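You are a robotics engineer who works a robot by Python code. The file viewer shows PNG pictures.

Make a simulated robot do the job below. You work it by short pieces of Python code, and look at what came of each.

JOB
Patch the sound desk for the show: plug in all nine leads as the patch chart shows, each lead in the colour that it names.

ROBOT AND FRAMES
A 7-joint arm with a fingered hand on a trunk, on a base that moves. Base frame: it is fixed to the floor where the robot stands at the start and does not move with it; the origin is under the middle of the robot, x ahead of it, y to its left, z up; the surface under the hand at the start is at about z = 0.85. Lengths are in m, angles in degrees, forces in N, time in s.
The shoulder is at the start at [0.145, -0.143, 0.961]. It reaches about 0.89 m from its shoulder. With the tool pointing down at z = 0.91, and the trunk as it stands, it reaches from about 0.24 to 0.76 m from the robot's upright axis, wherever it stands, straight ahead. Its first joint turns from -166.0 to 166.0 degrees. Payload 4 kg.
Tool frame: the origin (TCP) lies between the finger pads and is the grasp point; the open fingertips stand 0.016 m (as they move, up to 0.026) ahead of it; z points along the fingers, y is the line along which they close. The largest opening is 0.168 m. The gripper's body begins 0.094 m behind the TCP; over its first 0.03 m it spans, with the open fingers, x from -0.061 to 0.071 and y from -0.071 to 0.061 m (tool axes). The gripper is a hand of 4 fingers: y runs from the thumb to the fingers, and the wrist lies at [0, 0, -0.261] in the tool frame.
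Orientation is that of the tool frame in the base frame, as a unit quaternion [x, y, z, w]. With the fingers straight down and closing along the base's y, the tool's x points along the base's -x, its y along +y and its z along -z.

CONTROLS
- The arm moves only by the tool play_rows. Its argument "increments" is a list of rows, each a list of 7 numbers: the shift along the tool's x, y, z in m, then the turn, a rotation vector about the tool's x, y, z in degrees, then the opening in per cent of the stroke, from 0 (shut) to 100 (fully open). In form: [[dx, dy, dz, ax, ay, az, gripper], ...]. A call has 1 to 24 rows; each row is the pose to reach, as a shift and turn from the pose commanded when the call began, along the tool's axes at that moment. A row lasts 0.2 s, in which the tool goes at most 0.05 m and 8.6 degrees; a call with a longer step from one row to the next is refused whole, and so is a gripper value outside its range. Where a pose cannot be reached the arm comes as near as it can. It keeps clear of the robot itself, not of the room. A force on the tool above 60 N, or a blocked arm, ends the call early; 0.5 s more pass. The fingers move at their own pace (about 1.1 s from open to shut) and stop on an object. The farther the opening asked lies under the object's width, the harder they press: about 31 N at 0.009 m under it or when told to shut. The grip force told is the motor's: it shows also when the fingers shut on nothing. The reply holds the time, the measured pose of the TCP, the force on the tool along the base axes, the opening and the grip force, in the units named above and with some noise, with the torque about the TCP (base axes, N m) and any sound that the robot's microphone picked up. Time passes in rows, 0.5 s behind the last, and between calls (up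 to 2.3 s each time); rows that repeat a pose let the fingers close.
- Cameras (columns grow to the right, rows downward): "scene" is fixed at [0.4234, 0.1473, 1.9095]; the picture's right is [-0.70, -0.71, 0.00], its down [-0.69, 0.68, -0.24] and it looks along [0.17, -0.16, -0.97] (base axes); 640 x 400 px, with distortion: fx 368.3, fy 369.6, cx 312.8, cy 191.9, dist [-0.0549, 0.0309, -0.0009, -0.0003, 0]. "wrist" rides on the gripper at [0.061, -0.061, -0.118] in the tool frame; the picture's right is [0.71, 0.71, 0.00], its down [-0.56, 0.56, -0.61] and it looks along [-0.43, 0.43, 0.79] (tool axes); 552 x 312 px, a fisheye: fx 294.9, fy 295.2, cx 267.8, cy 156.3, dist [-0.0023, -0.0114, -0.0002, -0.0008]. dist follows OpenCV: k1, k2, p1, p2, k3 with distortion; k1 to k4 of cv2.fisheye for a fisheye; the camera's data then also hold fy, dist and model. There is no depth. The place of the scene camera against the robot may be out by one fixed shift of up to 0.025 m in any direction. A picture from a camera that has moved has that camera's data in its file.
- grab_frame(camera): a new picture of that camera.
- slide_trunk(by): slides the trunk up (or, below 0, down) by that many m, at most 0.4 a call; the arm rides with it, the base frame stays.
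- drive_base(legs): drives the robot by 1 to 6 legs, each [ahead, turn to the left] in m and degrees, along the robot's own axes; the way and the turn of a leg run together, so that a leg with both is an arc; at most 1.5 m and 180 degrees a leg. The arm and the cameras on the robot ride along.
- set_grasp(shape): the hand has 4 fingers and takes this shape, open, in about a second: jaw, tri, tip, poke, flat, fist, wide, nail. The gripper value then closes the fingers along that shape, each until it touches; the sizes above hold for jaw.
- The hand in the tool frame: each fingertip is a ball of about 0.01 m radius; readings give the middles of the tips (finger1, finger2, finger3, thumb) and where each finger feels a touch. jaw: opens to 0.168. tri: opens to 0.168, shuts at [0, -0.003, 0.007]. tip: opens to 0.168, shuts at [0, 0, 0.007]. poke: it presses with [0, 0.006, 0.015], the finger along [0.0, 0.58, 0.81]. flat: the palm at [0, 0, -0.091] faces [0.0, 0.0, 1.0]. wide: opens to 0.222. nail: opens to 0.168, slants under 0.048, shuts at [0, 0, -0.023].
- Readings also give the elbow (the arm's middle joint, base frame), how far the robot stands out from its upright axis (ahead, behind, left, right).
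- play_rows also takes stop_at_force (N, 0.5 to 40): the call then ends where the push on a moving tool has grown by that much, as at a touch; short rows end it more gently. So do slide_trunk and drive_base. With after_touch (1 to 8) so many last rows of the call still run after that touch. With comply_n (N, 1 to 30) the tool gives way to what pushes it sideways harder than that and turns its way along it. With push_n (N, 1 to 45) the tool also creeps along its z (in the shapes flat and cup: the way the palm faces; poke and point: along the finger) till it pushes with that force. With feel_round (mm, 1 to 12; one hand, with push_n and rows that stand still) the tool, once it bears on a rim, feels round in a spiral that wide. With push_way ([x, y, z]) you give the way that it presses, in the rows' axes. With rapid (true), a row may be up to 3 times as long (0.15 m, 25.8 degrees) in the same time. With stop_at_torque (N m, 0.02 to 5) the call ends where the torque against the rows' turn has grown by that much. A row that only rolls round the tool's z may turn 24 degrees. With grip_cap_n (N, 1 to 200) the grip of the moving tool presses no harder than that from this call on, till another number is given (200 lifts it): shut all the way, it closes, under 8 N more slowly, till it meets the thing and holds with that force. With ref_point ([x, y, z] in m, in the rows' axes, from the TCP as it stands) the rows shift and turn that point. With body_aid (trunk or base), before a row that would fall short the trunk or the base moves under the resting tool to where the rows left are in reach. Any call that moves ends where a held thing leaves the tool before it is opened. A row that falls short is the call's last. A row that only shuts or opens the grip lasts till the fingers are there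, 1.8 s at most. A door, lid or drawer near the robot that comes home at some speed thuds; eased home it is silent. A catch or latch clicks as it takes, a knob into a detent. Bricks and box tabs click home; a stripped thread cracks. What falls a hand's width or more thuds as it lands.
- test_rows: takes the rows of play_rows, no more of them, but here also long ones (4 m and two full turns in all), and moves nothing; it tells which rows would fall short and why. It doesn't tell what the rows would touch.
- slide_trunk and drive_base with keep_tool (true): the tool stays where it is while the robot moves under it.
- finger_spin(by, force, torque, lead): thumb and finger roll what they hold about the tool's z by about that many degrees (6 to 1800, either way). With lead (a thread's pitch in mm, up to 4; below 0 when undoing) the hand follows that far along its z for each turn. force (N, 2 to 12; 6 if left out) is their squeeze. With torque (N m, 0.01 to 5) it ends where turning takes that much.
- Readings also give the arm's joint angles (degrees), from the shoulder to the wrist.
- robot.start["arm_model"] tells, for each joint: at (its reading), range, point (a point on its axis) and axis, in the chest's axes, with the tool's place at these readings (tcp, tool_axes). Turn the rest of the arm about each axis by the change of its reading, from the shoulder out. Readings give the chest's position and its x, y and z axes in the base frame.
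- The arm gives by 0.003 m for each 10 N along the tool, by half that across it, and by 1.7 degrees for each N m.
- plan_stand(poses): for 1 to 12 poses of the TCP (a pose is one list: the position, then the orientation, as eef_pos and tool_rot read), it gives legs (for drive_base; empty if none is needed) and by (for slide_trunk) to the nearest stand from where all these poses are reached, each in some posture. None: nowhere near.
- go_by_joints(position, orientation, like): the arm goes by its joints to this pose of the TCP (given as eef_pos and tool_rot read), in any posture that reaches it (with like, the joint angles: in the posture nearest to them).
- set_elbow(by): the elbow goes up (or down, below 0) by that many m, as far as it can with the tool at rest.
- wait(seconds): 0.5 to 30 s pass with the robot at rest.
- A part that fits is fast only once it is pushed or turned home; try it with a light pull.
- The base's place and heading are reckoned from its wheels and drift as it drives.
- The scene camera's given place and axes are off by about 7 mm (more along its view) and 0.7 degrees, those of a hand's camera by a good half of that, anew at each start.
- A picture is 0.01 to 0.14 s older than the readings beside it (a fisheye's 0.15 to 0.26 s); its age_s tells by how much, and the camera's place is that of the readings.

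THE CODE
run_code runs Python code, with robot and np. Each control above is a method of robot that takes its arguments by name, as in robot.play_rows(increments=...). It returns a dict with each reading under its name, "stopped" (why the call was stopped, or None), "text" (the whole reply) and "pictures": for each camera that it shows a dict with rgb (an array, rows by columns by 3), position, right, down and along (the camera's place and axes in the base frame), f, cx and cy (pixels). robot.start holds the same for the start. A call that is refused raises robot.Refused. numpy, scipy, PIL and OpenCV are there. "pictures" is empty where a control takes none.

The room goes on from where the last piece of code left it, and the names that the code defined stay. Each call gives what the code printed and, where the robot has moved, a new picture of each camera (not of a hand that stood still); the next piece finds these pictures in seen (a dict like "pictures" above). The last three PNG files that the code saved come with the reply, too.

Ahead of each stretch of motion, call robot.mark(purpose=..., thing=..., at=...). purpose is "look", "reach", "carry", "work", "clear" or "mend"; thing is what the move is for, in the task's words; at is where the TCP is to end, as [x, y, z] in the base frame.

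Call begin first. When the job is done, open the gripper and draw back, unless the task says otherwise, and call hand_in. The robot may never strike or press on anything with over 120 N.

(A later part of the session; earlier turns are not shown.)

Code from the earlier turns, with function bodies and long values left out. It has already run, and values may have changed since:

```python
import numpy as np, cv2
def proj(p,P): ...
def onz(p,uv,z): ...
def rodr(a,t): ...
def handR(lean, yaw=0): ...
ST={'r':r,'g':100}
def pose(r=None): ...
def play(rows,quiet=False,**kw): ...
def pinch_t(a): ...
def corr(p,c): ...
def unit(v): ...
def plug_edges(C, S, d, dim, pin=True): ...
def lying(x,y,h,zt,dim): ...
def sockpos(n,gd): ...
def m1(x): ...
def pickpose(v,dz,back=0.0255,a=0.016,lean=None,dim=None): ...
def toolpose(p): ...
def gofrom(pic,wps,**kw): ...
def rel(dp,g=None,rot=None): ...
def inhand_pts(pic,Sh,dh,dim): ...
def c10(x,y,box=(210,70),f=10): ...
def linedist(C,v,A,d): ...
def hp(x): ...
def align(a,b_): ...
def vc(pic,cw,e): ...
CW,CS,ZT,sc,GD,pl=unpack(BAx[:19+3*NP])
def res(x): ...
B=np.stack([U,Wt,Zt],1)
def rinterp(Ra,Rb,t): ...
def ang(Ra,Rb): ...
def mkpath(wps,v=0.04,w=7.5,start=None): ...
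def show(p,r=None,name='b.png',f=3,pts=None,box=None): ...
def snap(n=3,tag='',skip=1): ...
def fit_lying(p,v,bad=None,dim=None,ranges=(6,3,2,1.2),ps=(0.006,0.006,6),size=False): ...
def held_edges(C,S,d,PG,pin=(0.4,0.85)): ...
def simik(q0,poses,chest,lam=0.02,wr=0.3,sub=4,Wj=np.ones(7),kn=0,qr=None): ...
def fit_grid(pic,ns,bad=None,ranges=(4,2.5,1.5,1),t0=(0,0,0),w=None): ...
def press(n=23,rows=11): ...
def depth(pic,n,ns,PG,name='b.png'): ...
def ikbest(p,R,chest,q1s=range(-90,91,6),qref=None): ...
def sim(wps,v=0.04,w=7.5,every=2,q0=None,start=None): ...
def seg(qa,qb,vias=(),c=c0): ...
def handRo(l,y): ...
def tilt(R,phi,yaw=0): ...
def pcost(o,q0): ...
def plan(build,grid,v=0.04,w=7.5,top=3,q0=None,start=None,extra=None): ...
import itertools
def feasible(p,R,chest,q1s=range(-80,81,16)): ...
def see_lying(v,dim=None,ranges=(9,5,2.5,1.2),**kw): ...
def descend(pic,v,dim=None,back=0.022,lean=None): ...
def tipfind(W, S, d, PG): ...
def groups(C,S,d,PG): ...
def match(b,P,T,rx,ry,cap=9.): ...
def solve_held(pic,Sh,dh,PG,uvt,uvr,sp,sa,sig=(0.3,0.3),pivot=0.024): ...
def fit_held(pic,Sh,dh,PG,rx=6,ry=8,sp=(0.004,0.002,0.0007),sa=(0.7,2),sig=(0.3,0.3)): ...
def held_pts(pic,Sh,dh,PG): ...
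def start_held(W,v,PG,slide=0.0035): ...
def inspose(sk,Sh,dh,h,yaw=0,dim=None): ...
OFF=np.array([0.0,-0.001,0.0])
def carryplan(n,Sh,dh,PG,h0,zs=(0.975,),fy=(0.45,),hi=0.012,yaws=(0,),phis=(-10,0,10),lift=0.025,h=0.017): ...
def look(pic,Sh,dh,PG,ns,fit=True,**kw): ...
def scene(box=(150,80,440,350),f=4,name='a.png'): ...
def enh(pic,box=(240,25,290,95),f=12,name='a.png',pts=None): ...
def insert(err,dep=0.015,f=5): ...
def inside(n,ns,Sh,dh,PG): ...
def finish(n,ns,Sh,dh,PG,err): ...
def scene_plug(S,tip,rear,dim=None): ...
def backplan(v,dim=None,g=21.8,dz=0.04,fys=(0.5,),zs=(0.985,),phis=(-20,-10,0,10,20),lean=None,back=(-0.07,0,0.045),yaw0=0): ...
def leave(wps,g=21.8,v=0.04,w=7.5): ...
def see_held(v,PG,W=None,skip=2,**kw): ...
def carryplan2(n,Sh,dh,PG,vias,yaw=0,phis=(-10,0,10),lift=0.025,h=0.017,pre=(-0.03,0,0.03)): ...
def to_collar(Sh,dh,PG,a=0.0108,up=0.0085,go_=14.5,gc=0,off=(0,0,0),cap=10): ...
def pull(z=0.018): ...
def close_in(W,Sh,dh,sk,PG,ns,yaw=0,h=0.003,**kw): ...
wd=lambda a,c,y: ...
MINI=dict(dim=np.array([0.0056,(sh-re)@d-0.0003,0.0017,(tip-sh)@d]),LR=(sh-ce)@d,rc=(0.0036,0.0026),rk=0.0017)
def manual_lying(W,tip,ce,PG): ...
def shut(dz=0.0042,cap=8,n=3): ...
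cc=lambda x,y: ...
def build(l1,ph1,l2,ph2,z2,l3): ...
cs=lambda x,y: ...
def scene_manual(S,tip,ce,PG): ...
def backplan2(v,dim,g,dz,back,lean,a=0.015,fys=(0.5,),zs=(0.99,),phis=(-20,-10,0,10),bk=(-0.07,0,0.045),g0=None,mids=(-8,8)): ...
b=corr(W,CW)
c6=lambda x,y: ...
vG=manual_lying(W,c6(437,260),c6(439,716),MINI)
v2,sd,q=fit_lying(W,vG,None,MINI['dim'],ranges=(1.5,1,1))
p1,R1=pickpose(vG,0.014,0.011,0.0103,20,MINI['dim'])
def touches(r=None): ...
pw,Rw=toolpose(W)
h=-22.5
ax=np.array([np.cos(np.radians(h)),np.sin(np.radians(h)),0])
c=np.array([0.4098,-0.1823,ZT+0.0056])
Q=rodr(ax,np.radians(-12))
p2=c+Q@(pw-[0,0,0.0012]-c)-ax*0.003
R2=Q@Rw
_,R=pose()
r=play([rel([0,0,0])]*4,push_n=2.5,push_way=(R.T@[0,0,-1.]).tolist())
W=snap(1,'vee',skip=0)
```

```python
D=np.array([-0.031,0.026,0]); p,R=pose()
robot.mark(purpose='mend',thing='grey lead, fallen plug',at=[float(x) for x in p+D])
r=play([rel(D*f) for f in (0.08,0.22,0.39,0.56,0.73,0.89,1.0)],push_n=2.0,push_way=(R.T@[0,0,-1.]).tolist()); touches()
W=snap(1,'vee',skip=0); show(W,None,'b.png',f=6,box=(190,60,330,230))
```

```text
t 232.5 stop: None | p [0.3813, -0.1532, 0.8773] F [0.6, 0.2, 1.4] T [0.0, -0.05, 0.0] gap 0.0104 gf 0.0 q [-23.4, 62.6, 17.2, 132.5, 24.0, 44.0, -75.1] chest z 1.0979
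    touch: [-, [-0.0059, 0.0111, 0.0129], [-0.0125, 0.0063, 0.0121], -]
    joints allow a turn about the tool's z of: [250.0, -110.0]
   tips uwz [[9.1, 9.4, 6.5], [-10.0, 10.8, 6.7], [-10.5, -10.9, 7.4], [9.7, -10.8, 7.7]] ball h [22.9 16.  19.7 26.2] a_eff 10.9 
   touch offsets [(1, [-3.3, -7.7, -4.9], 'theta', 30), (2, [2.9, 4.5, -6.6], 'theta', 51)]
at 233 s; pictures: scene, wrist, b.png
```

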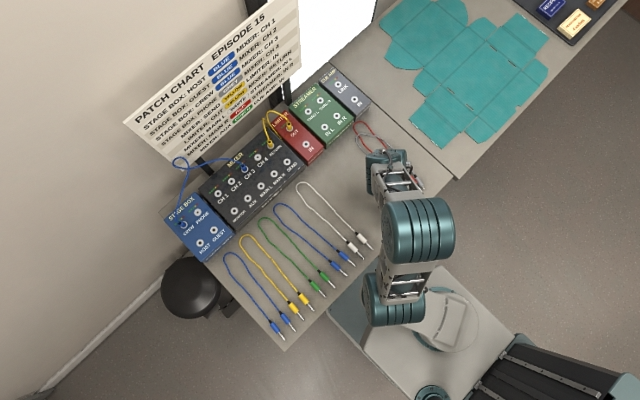

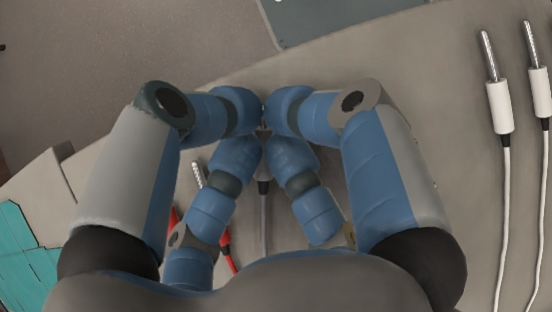

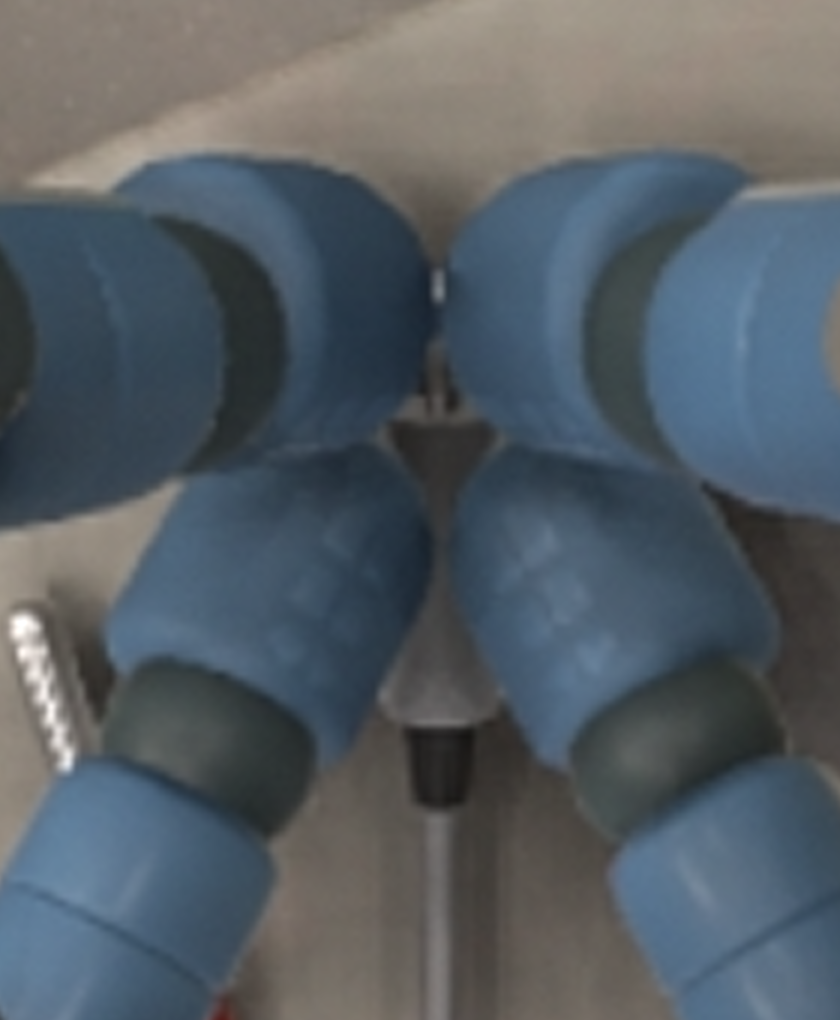

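```python
D=np.array([-0.002,0.011,0]); p,R=pose(); pin=(np.array(ST['r']['fingertips'])[1:3].mean(0))
r=play([rel(D*f,rot=[0,0,11*f]) for f in (0.2,0.5,0.8,1.0)],push_n=2.0,push_way=(R.T@[0,0,-1.]).tolist(),ref_point=pin.tolist()); touches()
W=snap(1,'vee',skip=0); show(W,None,'b.png',f=6,box=(190,60,330,230))
b=corr(W,CW); print(onz(b,c6(440,806),ZT+0.007),onz(b,c6(438,422),ZT+0.0112),toolpose(W)[0])
```

```text
t 233.9 stop: None | p [0.38, -0.1436, 0.8748] F [0.0, -0.7, 3.6] T [-0.06, -0.03, 0.02] gap 0.0097 gf 0.0 q [-25.6, 61.3, 14.8, 136.9, 25.0, 39.5, -82.5] chest z 1.098
    touch: [-, [-0.0054, 0.0113, 0.0125], [-0.0129, 0.0057, 0.0129], -]
    joints allow a turn about the tool's z of: [260.0, -90.0]
   tips uwz [[9.1, 9.4, 6.5], [-11.0, 11.0, 6.9], [-9.0, -9.7, 7.2], [9.7, -10.8, 7.7]] ball h [20.4 12.9 17.6 23.7] a_eff 10.4 
   touch offsets [(1, [-2.6, -7.5, -4.0], 'theta', 27), (2, [2.5, 2.7, -7.6], 'theta', 64)]
[ 0.4147 -0.1559  0.8566] [ 0.3755 -0.1476  0.8608] [ 0.3785 -0.1445  0.8752]
at 234 s; pictures: scene, wrist, b.png
```

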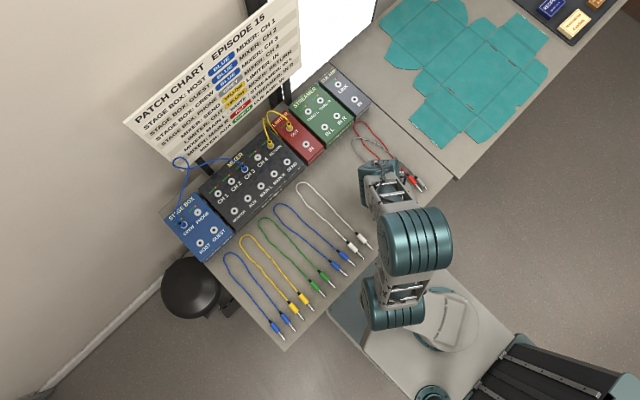

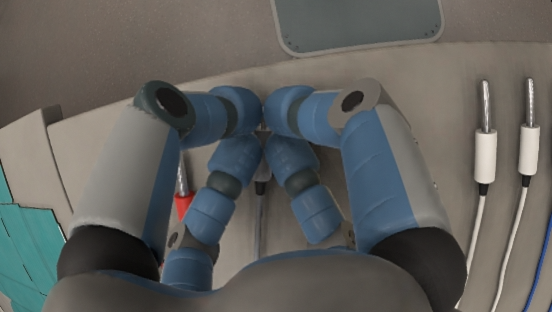

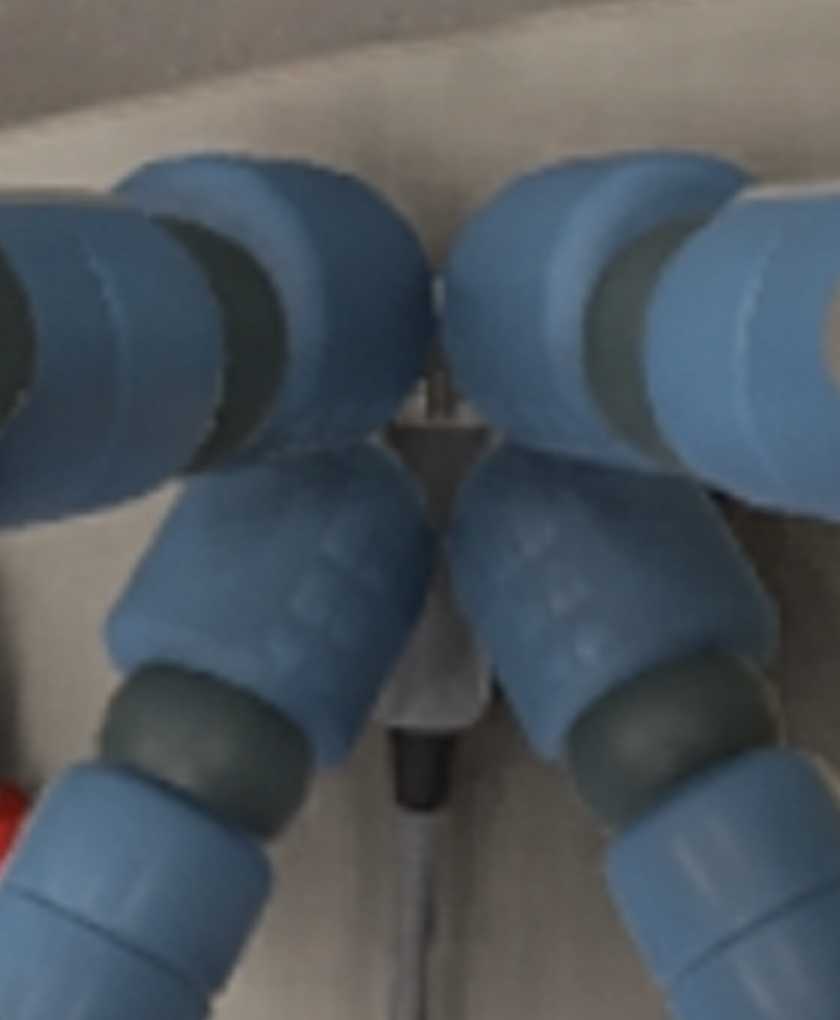

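```python
ce=onz(b,c6(420,809),ZT+0.007); sh=onz(b,c6(440,424),ZT+0.0112); d=unit((ce-sh)*[1,1,0])
vG=np.r_[sh[:2],np.degrees(np.arctan2(d[1],d[0]))]; print(vG)
pw,Rw=toolpose(W); p2,R2=pickpose(vG,0.011,0.023,0.014,44,MINI['dim'])
robot.mark(purpose='reach',thing='grey lead, first plug',at=[float(x) for x in p2])
r=gofrom(W,[(pw+[0,0,0.006],Rw,10,0.005),(p2,R2,12.5)],v=0.01)
W=snap(2,'pre',skip=1); b=corr(W,CW); touches()
show(b,None,'b.png',f=8,box=(215,70,315,200),pts=proj(b,plug_edges(b['position'],*lying(*vG,ZT,MINI['dim']),MINI['dim'])[0]))
```

```text
[  0.3758  -0.1475 -15.0657]
t 236.3 stop: None | p [0.3931, -0.1513, 0.8846] F [0.7, 0.2, 0.1] T [-0.01, 0.0, -0.02] gap 0.0214 gf 0.1 q [-9.8, 42.3, 36.3, 113.4, 35.9, 69.3, -91.5] chest z 1.0979
    joints allow a turn about the tool's z of: [310.0, -210.0]
   tips uwz [[13.4, 14.4, 5.8], [-13.6, 14.5, 6.8], [-14.1, -13.9, 7.5], [14.5, -13.9, 7.4]] ball h [40.1 20.6 19.9 39.8] a_eff 14.2 
   touch offsets []
at 236 s; pictures: scene, wrist, b.png
```

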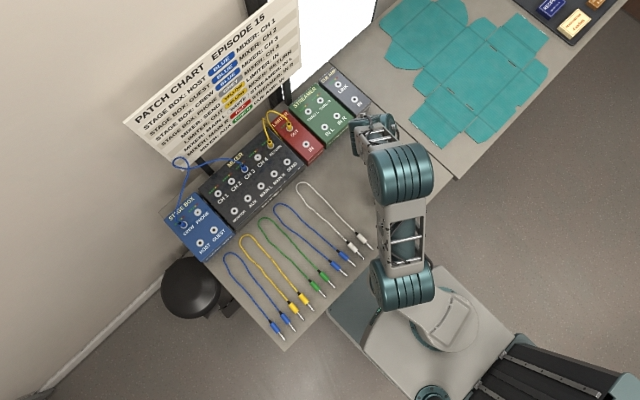

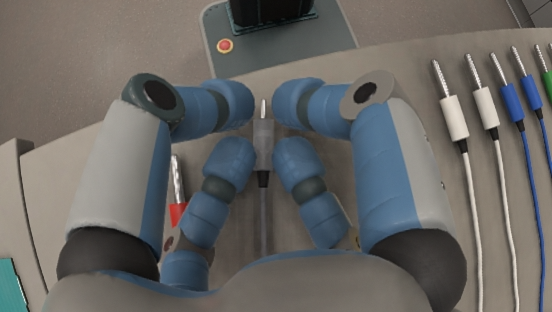

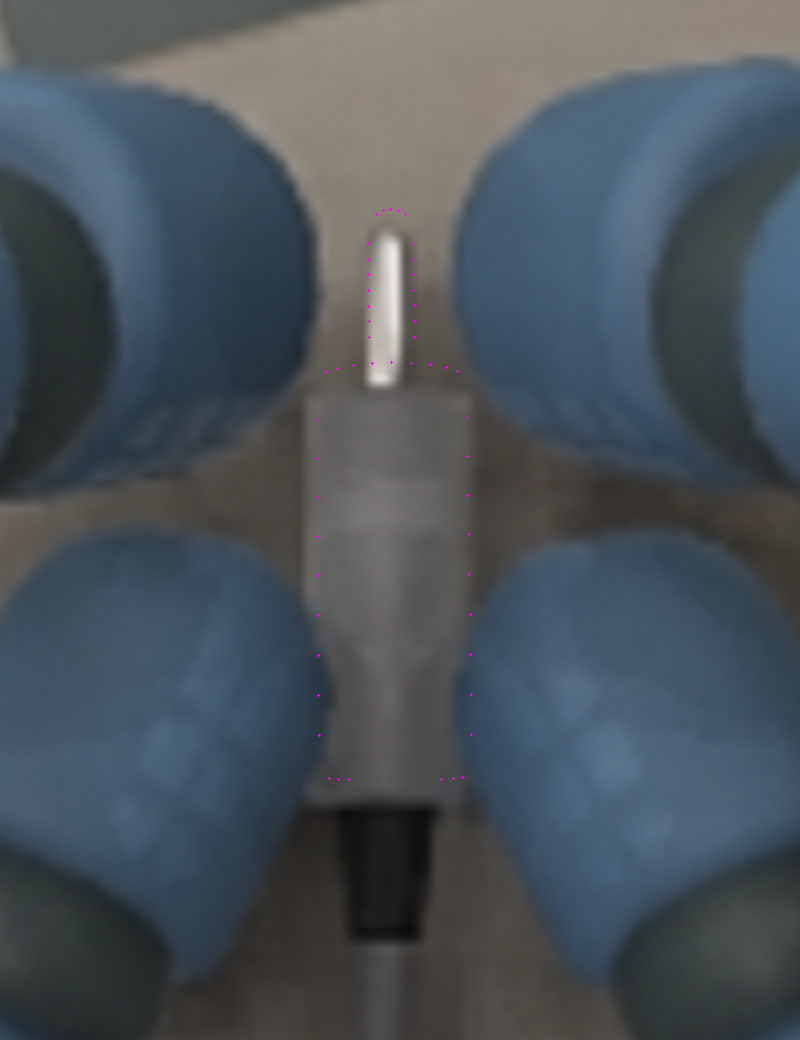

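```python
v=manual_lying(W,cc(386,231),cc(385,941),MINI)
p1,R1=pickpose(v,0.006,0.0232,0.0127,44,MINI['dim']); p2,_=pickpose(v,-0.001,0.0232,0.0127,44,MINI['dim'])
r=gofrom(W,[(p1,R1,9.5,0.003),(p2,R1,9.5,0.002)],stop_at_force=9,grip_cap_n=7); touches()
W=snap(1,'wedge',skip=0); show(W,None,'b.png',f=8,box=(215,70,315,200))
```

```text
manual [  0.3773  -0.1484 -15.6298] length 0.0534 0.0533
t 238.3 stop: stopped in row 7: the force on the tool changed by as much as was asked; the commanded pose now lies on the row's line, as far along as the tool got | p [0.3947, -0.1512, 0.8762] F [-0.1, 0.1, 3.2] T [0.02, -0.03, 0.01] gap 0.0159 gf 0.0 q [-9.9, 42.6, 37.8, 112.9, 34.7, 68.4, -90.4] chest z 1.0979
    touch: [-, [-0.0059, 0.0164, 0.0153], [-0.0175, 0.0073, 0.0131], -]
    joints allow a turn about the tool's z of: [310.0, -210.0]
    stopped in row 7: the force on the tool changed by as much as was asked; the commanded pose now lies on the row's line, as far along as the tool got
   tips uwz [[12.0, 12.7, 6.6], [-13.5, 12.7, 7.1], [-13.6, -13.2, 7.0], [12.3, -12.7, 7.6]] ball h [30.1 12.1 12.2 29.7] a_eff 12.9 
   touch offsets [(1, [-5.3, -4.0, -7.5], 'theta', 48), (2, [0.2, 6.1, -7.2], 'theta', 50)]
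at 238 s; pictures: scene, wrist, b.png
```

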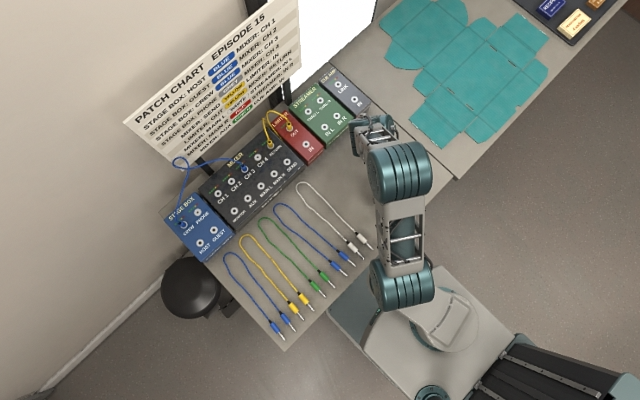

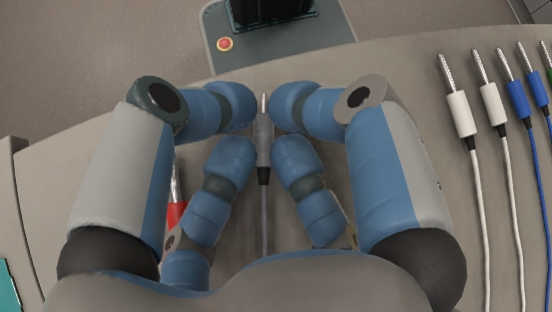

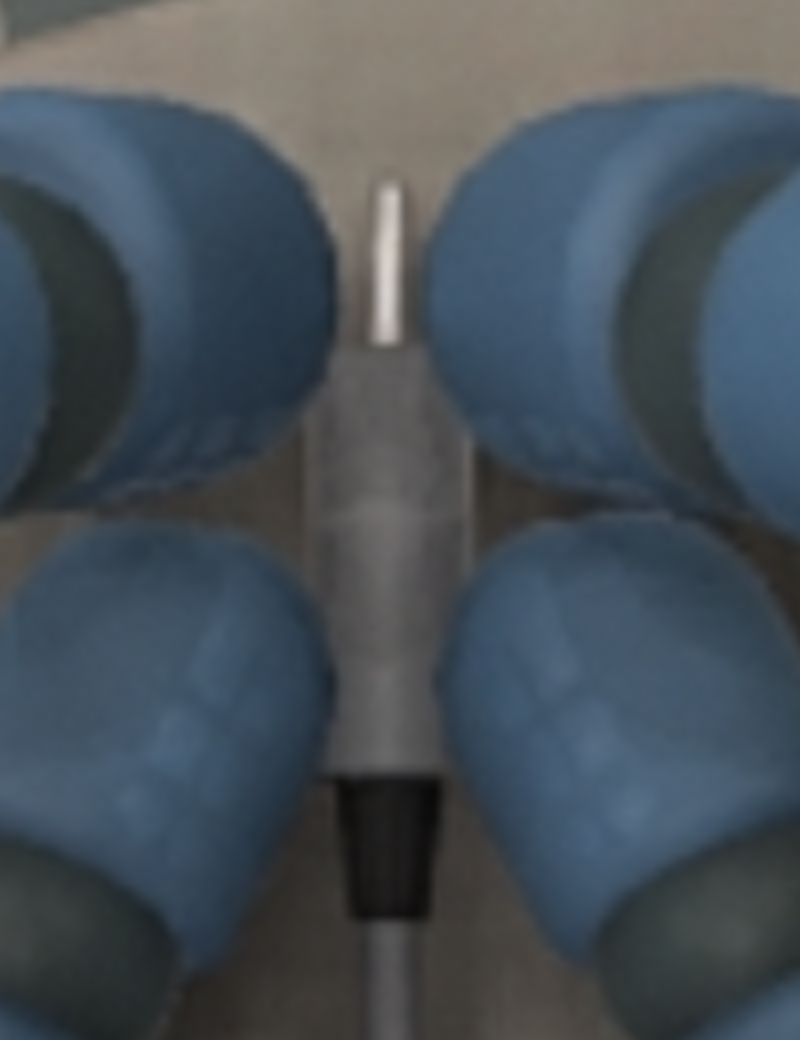

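```python
r=play([rel([0,0,0],0)]+[rel([0,0,-0.001],0)]*3,grip_cap_n=7); touches()
W=snap(1,'shut',skip=1); show(W,None,'b.png',f=8,box=(215,70,315,200))
```

```text
t 239.9 stop: None | p [0.3955, -0.1527, 0.875] F [-0.5, -0.9, 1.5] T [-0.01, -0.02, 0.02] gap 0.0018 gf 7.3 q [-9.8, 42.6, 38.0, 112.8, 34.6, 68.2, -90.3] chest z 1.0979
    mean force: [0.16, 0.27, 1.69]
    touch: [-, [-0.0045, 0.0117, 0.0099], [-0.0109, 0.002, 0.0098], -]
    joints allow a turn about the tool's z of: [310.0, -210.0]
   tips uwz [[6.5, 7.2, 7.2], [-9.4, 9.1, 4.9], [-9.6, -10.3, 6.0], [6.8, -5.8, 6.1]] ball h [24.7 15.3 14.5 25.8] a_eff 9.7 
   touch offsets [(1, [-3.0, -3.4, -5.0], 'theta', 48), (2, [-1.8, 4.7, -2.4], 'theta', 26)]
at 240 s; pictures: scene, wrist, b.png
```

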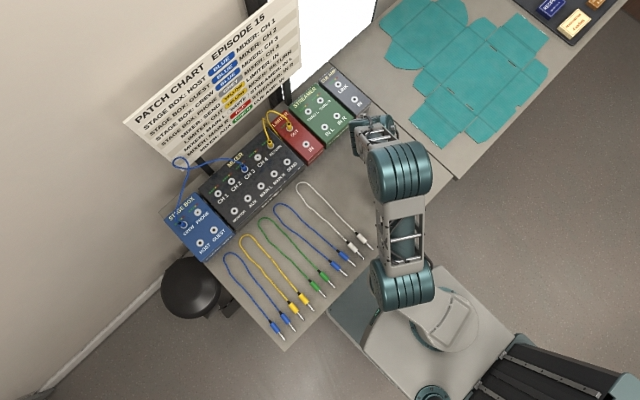

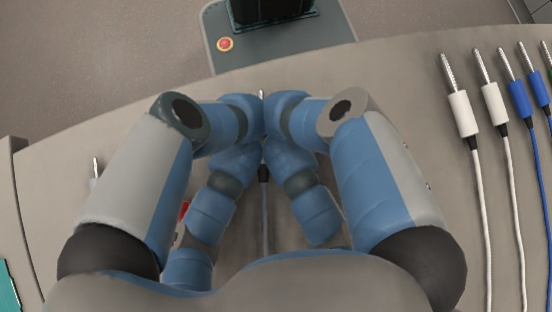

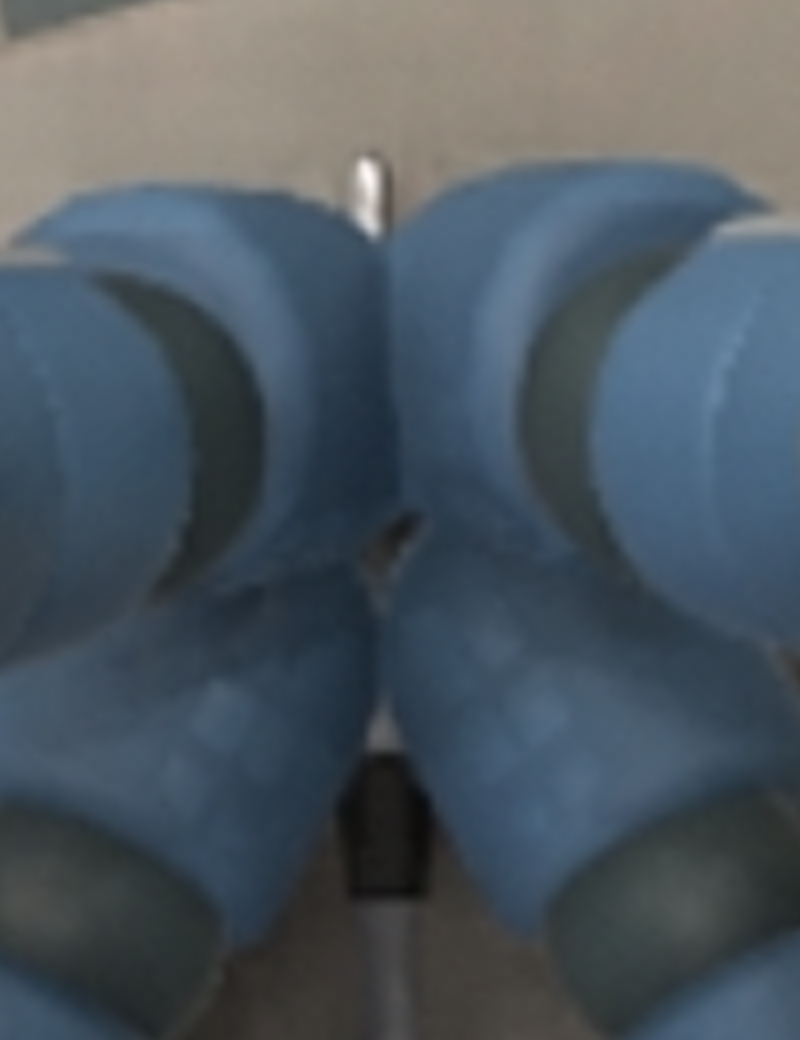

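```python
robot.mark(purpose='mend',thing='grey lead, first plug',at=[0.395,-0.152,0.877])
ax=np.array([np.cos(np.radians(v[2])),np.sin(np.radians(v[2])),0])
r=play([rel([0,0,0.002],6),rel(np.array([0,0,0.003])-ax*0.0005,12.5),rel(np.array([0,0,0.0028])-ax*0.0005,12.5)]); touches()
r=play([rel([0,0,-0.0005],9.6),rel([0,0,-0.001],9.6)]); touches()
W=snap(1,'pos',skip=0); show(W,None,'a.png',f=8,box=(215,70,315,200))
r=play([rel([0,0,-0.0005],7.0),rel([0,0,-0.001],7.0),rel([0,0,-0.001],7.0)]); touches()
W=snap(1,'pos',skip=0); show(W,None,'b.png',f=8,box=(215,70,315,200))
```

```text
t 241.0 stop: None | p [0.3945, -0.1521, 0.8774] F [-0.5, -0.4, 0.4] T [0.02, 0.01, 0.0] gap 0.0203 gf 0.1 q [-9.7, 42.5, 37.5, 113.1, 34.8, 68.4, -90.6] chest z 1.0979
    joints allow a turn about the tool's z of: [310.0, -210.0]
   tips uwz [[13.6, 12.9, 6.8], [-15.0, 14.7, 6.9], [-13.2, -14.2, 7.1], [14.0, -13.9, 6.9]] ball h [32.3 12.4 13.6 32.6] a_eff 14.5 
   touch offsets []
t 242.2 stop: None | p [0.3947, -0.152, 0.877] F [-0.8, 0.0, 2.8] T [-0.02, -0.01, 0.01] gap 0.0151 gf 0.1 q [-9.7, 42.5, 37.6, 113.0, 34.8, 68.4, -90.5] chest z 1.098
    touch: [-, [-0.0059, 0.0153, 0.0101], [-0.0152, 0.0069, 0.0104], -]
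    joints allow a turn about the tool's z of: [310.0, -210.0]
   tips uwz [[12.3, 12.7, 6.3], [-12.3, 12.4, 7.1], [-11.7, -12.1, 6.4], [12.3, -11.9, 7.9]] ball h [31.4 13.7 14.8 30.3] a_eff 12.3 
   touch offsets [(1, [-1.7, -5.6, -4.0], 'theta', 35), (2, [1.7, 6.0, -5.7], 'theta', 42)]
t 243.5 stop: None | p [0.394, -0.1524, 0.8765] F [0.4, -1.1, 5.3] T [-0.01, -0.01, 0.02] gap 0.013 gf 0.1 q [-9.9, 42.7, 37.6, 113.1, 34.6, 68.2, -90.3] chest z 1.098
    touch: [-, [-0.0069, 0.0113, 0.0096], [-0.014, 0.0055, 0.0089], -]
    joints allow a turn about the tool's z of: [310.0, -210.0]
   tips uwz [[10.7, 10.8, 5.6], [-9.9, 10.0, 6.6], [-10.0, -10.7, 6.2], [10.8, -11.1, 7.0]] ball h [30.3 15.3 15.5 29.4] a_eff 10.4 
   touch offsets [(1, [-1.8, -6.7, -4.2], 'theta', 31), (2, [2.1, 4.3, -4.6], 'theta', 44)]
at 244 s; pictures: scene, wrist, a.png, b.png
```

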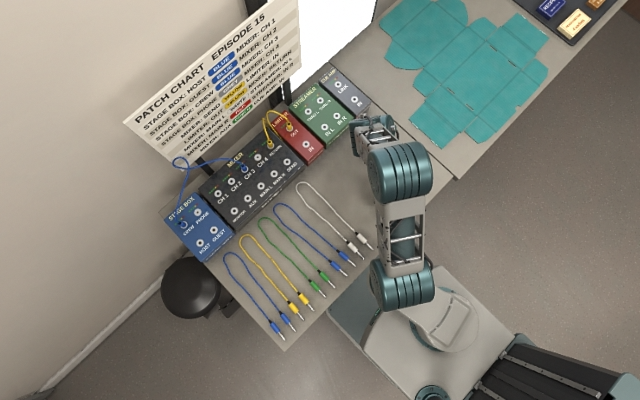

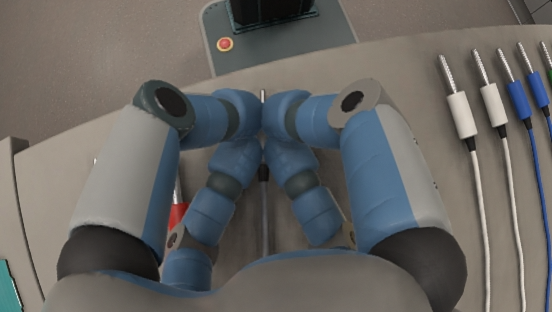

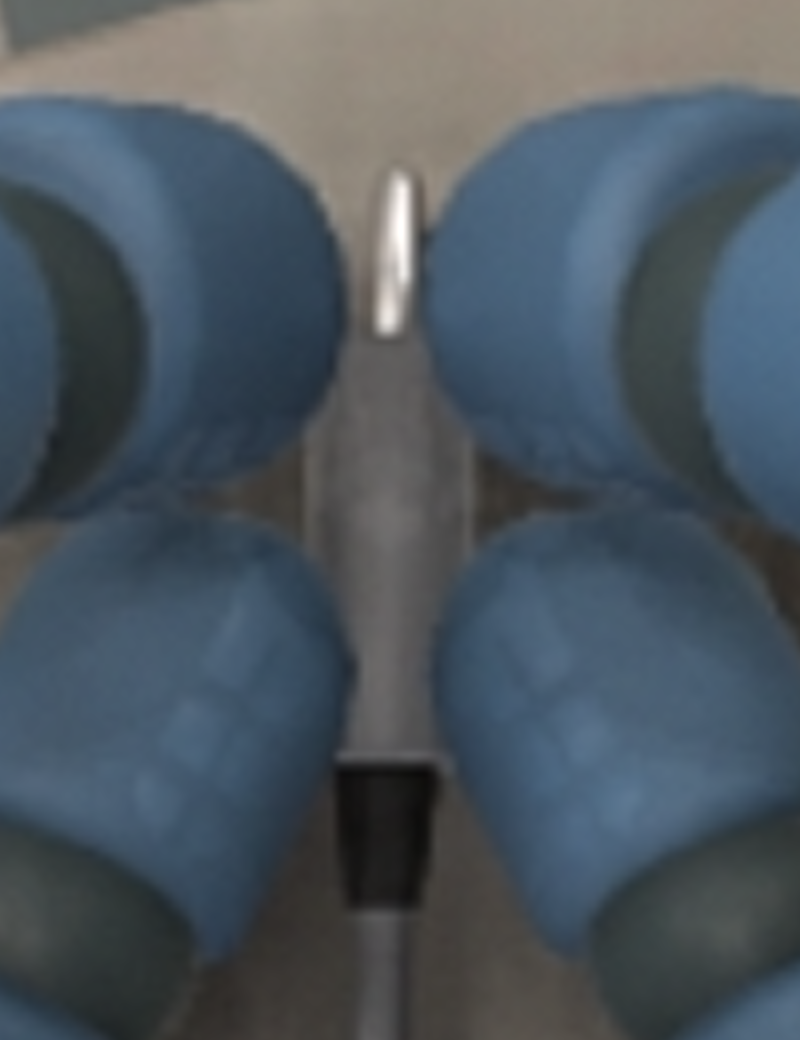

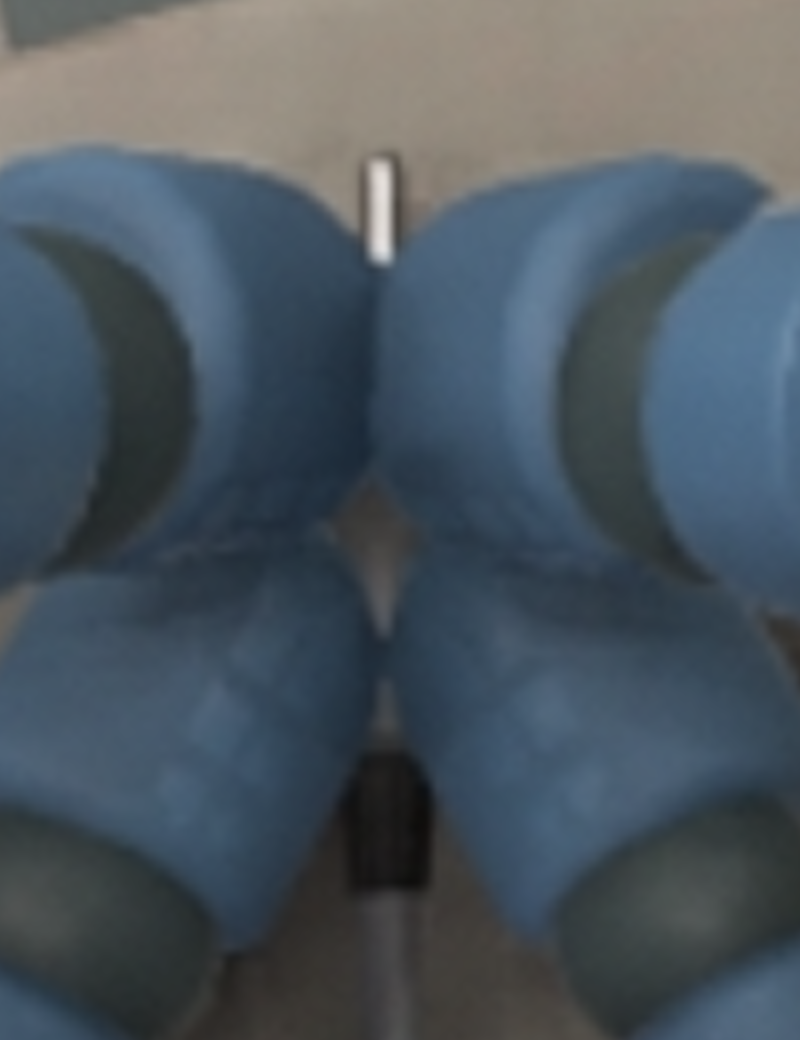

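```python
r=play([rel([0,0,0.0015],10),rel([0,0,0.002],13.6),rel([0,0,0.001],13.6),rel([0,0,0.0],13.6),rel([0,0,0.0],13.6)],grip_cap_n=12); touches()
W=snap(1,'pos',skip=0); show(W,None,'a.png',f=8,box=(215,70,315,200))
```

```text
t 245.1 stop: None | p [0.3936, -0.1533, 0.8759] F [0.0, 0.1, 3.4] T [-0.01, -0.03, -0.02] gap 0.0245 gf 0.2 q [-9.7, 42.6, 37.7, 113.1, 34.6, 68.2, -90.3] chest z 1.0979
    touch: [-, [-0.0061, 0.0198, 0.0167], [-0.0206, 0.0062, 0.0169], -]
    joints allow a turn about the tool's z of: [310.0, -210.0]
   tips uwz [[15.1, 14.8, 5.7], [-14.0, 14.6, 6.2], [-14.4, -13.6, 6.5], [14.8, -14.9, 5.5]] ball h [32.7 12.1 11.7 32.7] a_eff 14.1 
   touch offsets [(1, [-5.3, -3.6, -10.5], 'theta', 59), (2, [-2.9, 4.3, -10.7], 'theta', 64)]
at 245 s; pictures: scene, wrist, a.png
```

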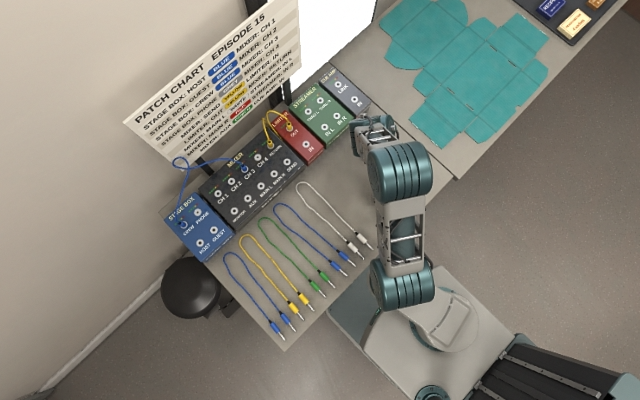

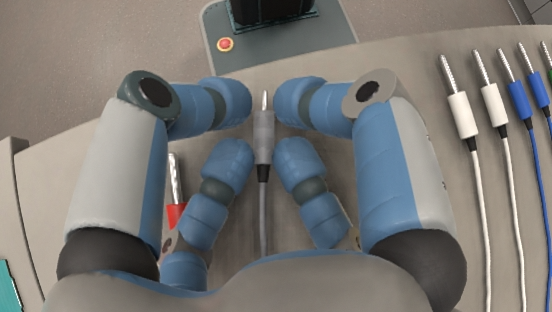

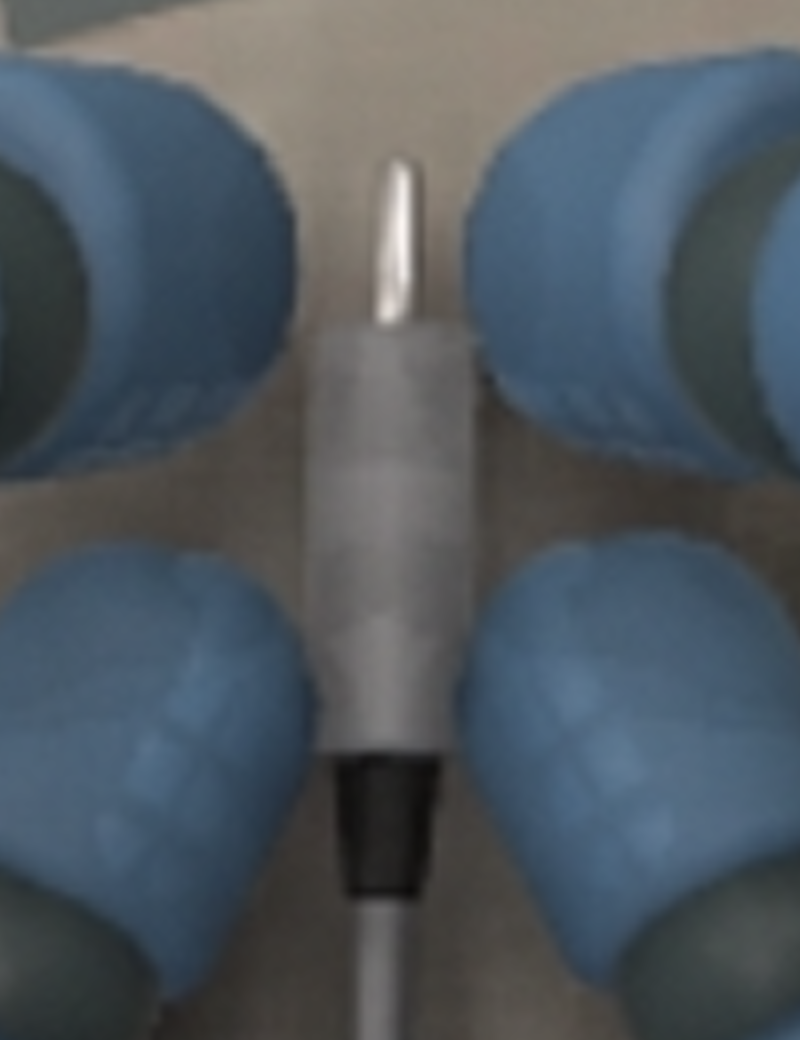

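```python
r=play([rel([0,0,-0.0008],13.6),rel([0,0,-0.0015],8.6),rel([0,0,-0.0015],8.6),rel([0,0,-0.0015],8.6)],grip_cap_n=12); touches()
W=snap(1,'pos',skip=0); show(W,None,'a.png',f=8,box=(215,70,315,200))
```

```text
t 250.8 stop: None | p [0.3938, -0.1517, 0.8743] F [0.1, 0.1, 2.1] T [-0.03, -0.01, 0.01] gap 0.0193 gf 11.4 q [-9.7, 42.6, 38.0, 113.0, 34.4, 68.1, -90.1] chest z 1.0979
    mean force: [0.23, -0.3, 2.52]
    touch: [-, [-0.0052, 0.0122, 0.0091], [-0.0114, 0.0058, 0.0106], -]
    joints allow a turn about the tool's z of: [310.0, -210.0]
   tips uwz [[5.6, 5.9, 1.7], [-9.0, 9.7, 4.8], [-9.8, -10.4, 4.2], [8.5, -8.6, 3.0]] ball h [27.4 15.  14.9 28.5] a_eff 10.1 
   touch offsets [(1, [-1.8, -4.4, -5.4], 'theta', 48), (2, [-1.0, 6.9, -6.2], 'theta', 42)]
at 251 s; pictures: scene, wrist, a.png
```

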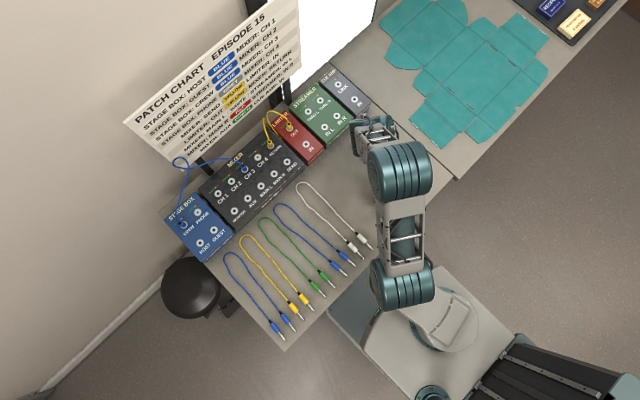

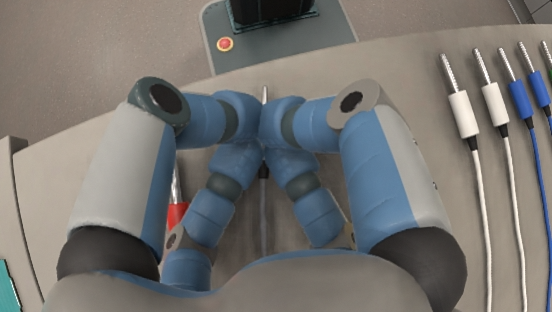

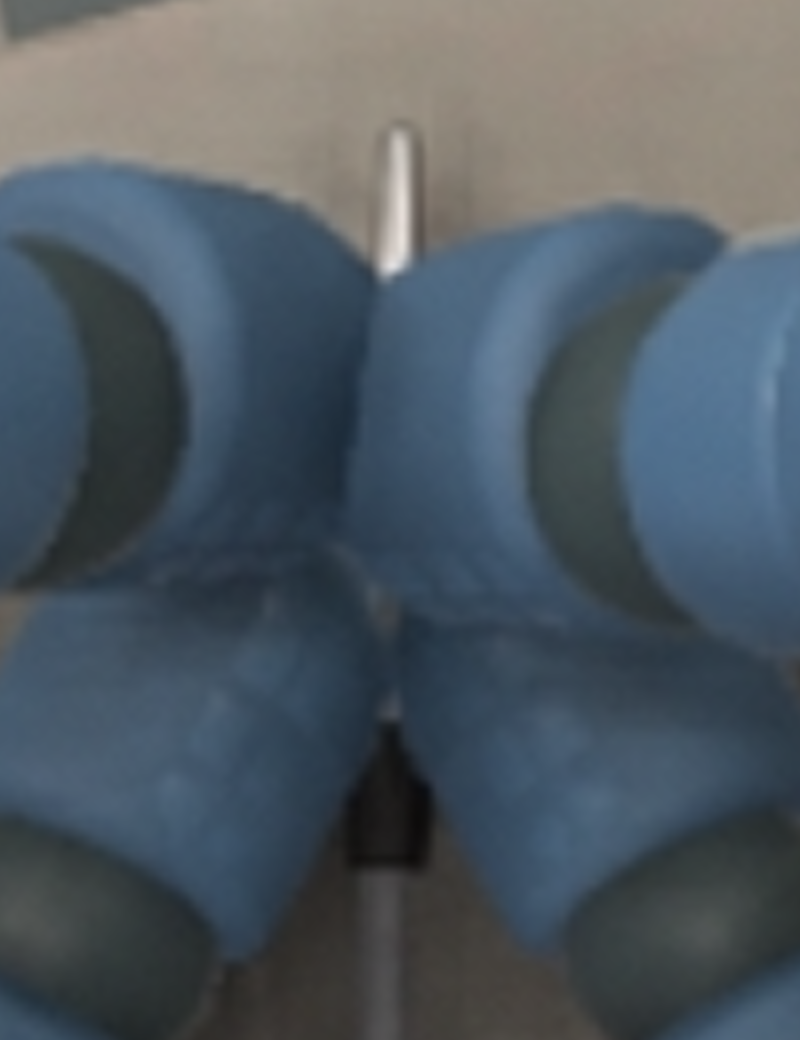

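```python
Wsh=W
r=play([rel([0,0,z]) for z in (0.002,0.005,0.008,0.009,0.009)]); touches()
W=snap(1,'lift',skip=0); show(W,None,'a.png',f=8,box=(215,70,315,200))
```

```text
t 251.9 stop: None | p [0.3936, -0.1524, 0.8821] F [1.7, -0.2, 0.3] T [-0.01, 0.02, 0.02] gap 0.0193 gf 11.6 q [-9.5, 42.0, 36.6, 113.5, 35.3, 69.0, -91.0] chest z 1.0979
    touch: [-, [-0.0039, 0.0114, 0.0087], [-0.0119, 0.0067, 0.011], -]
    joints allow a turn about the tool's z of: [310.0, -210.0]
   tips uwz [[5.6, 5.9, 1.7], [-9.0, 9.7, 4.8], [-9.8, -10.4, 4.2], [8.5, -8.6, 3.0]] ball h [35.2 22.8 22.7 36.3] a_eff 10.1 
   touch offsets [(1, [-2.5, -3.9, -4.1], 'theta', 42), (2, [-0.5, 7.1, -7.2], 'theta', 45)]
at 252 s; pictures: scene, wrist, a.png
```

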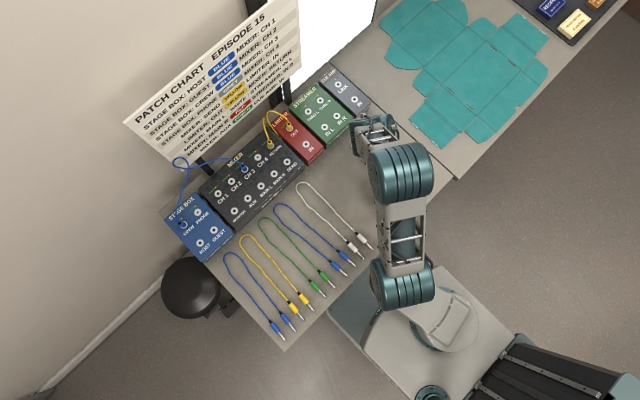

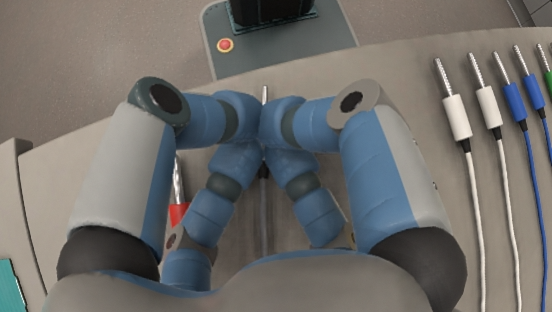

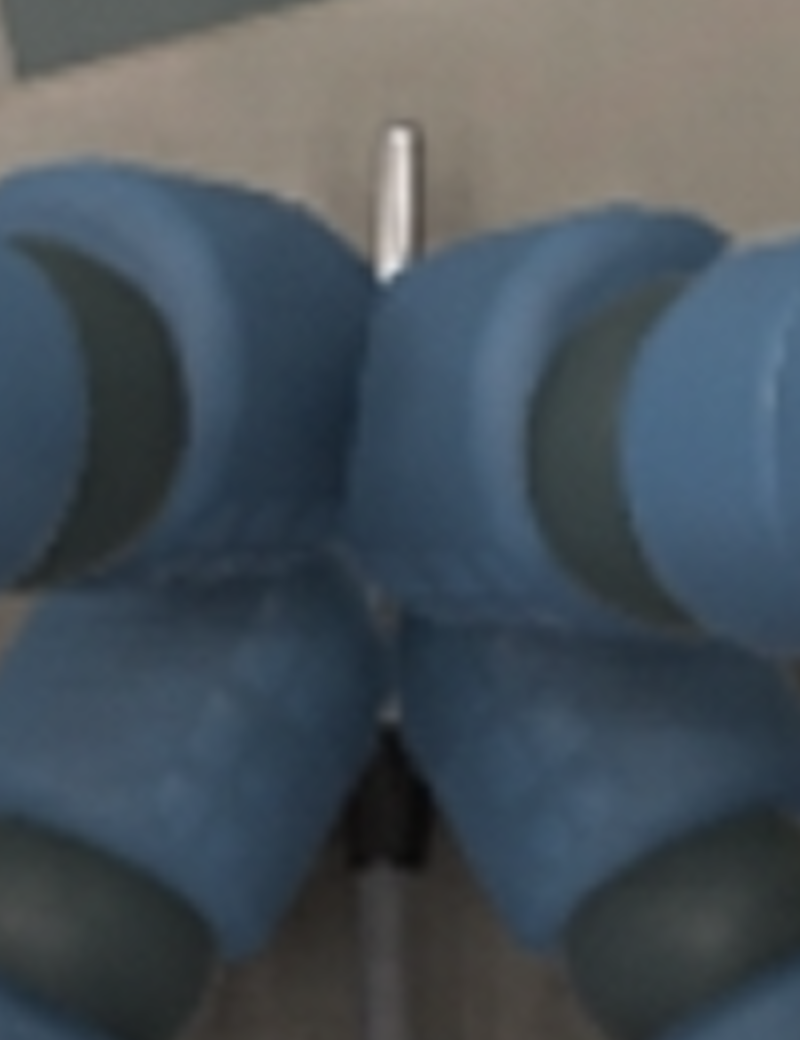

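```python
W2=snap(2,'lift',skip=1)
def shiftpx(A,Bp,box):
    a=cv2.cvtColor(A['rgb'],cv2.COLOR_RGB2GRAY).astype(np.float32); b_=cv2.cvtColor(Bp['rgb'],cv2.COLOR_RGB2GRAY).astype(np.float32)
    f=8; x0,y0,x1,y1=box; T=cv2.resize(a[y0:y1,x0:x1],None,fx=f,fy=f,interpolation=cv2.INTER_CUBIC); I=cv2.resize(b_[y0-3:y1+3,x0-3:x1+3],None,fx=f,fy=f,interpolation=cv2.INTER_CUBIC)
    m=cv2.matchTemplate(I,T,cv2.TM_CCOEFF_NORMED); j=np.unravel_index(m.argmax(),m.shape); return (j[1]/f-3,j[0]/f-3,round(float(m.max()),2))
for A in (Wsh,W): print(shiftpx(A,W2,(259,81,271,96)),shiftpx(A,W2,(257,170,269,183)))
W=W2
S0,d0=start_held(Wsh,v,MINI,0.006)
Sh,dh=solve_held(W,S0,d0,MINI,cc(400,120),cc(385,866),(0.005,0.002,0.0007),(2,3))
print(B.T@Sh*1000,B.T@dh,'pinch along',(pinch_t(0.0095)-[0,0,0.0025]-Sh)@dh)
show(W,None,'a.png',f=8,box=(215,70,315,200),pts=held_pts(W,Sh,dh,MINI))
p0,R0_=pose(); sk=sockpos('CH4',GD)+OFF; pi,Ri=inspose(sk,Sh,dh,0.015,0,MINI['dim'])
def build(l1,ph1,l2,ph2,l3):
    return [(p0+[0.004,0,0.02],R0_,ST['g'],0.012),(np.array([0.48,-0.11,1.0]),tilt(handR(l1,-10),ph1,-10),ST['g']),(np.array([0.60,-0.01,1.11]),tilt(handR(l2,0),ph2,0),ST['g']),(np.array([0.68,0.075,1.13]),handR(l3,0),ST['g'])]
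wps,o=plan(build,list(itertools.product((10,20),(-10,0),(-20,-10),(-10,0),(-35,))),v=0.035,w=6.5,top=3)
print(o.round(0)[::2])
```

```text
(np.float64(0.0), np.float64(-0.75), 0.97) (np.float64(0.0), np.float64(-0.25), 0.98)
(np.float64(0.0), np.float64(0.0), 1.0) (np.float64(0.0), np.float64(0.0), 1.0)
   held: moved [-0.7  0.2 -0.1] pitch,yaw [0.7 1.1] res [-0.   0.1  0.  -0.1] tip uwz [13.6  0.6 37.4] beta 46.7
[ 3.8581  0.2365 28.1897] [0.7274 0.0237 0.6858] pinch along -0.025968308190678923
   cost 170 (10, -10, -20, -10, -35) rows 18 end [-37.  44. -12. 113.  -5.  44. -47.   0.] max|q5| 38.0 min q4 113.0 max q6 72.0 err 0.0
   cost 172 (20, -10, -20, -10, -35) rows 17 end [-35.  40. -13. 114.  -4.  44. -46.   0.] max|q5| 42.0 min q4 112.0 max q6 73.0 err 0.0
   cost 174 (20, 0, -20, -10, -35) rows 17 end [-40.  49. -11. 111.  -7.  44. -47.   0.] max|q5| 38.0 min q4 110.0 max q6 78.0 err 0.0
[[ -9.  41.  36. 113.  36.  70. -92.   0.]
 [-11.  42.  28. 116.  37.  70. -93.   0.]
 [-17.  47.  15. 119.  33.  68. -90.   0.]
 [-24.  50.   5. 120.  30.  66. -86.   0.]
 [-28.  51.  -4. 120.  25.  65. -82.   0.]
 [-31.  51. -11. 117.  17.  66. -77.   0.]
 [-35.  49. -14. 114.  11.  63. -70.   0.]
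 [-36.  47. -15. 113.   3.  56. -60.   0.]
 [-37.  44. -13. 113.  -4.  47. -49.   0.]]
at 252 s; pictures: a.png
```

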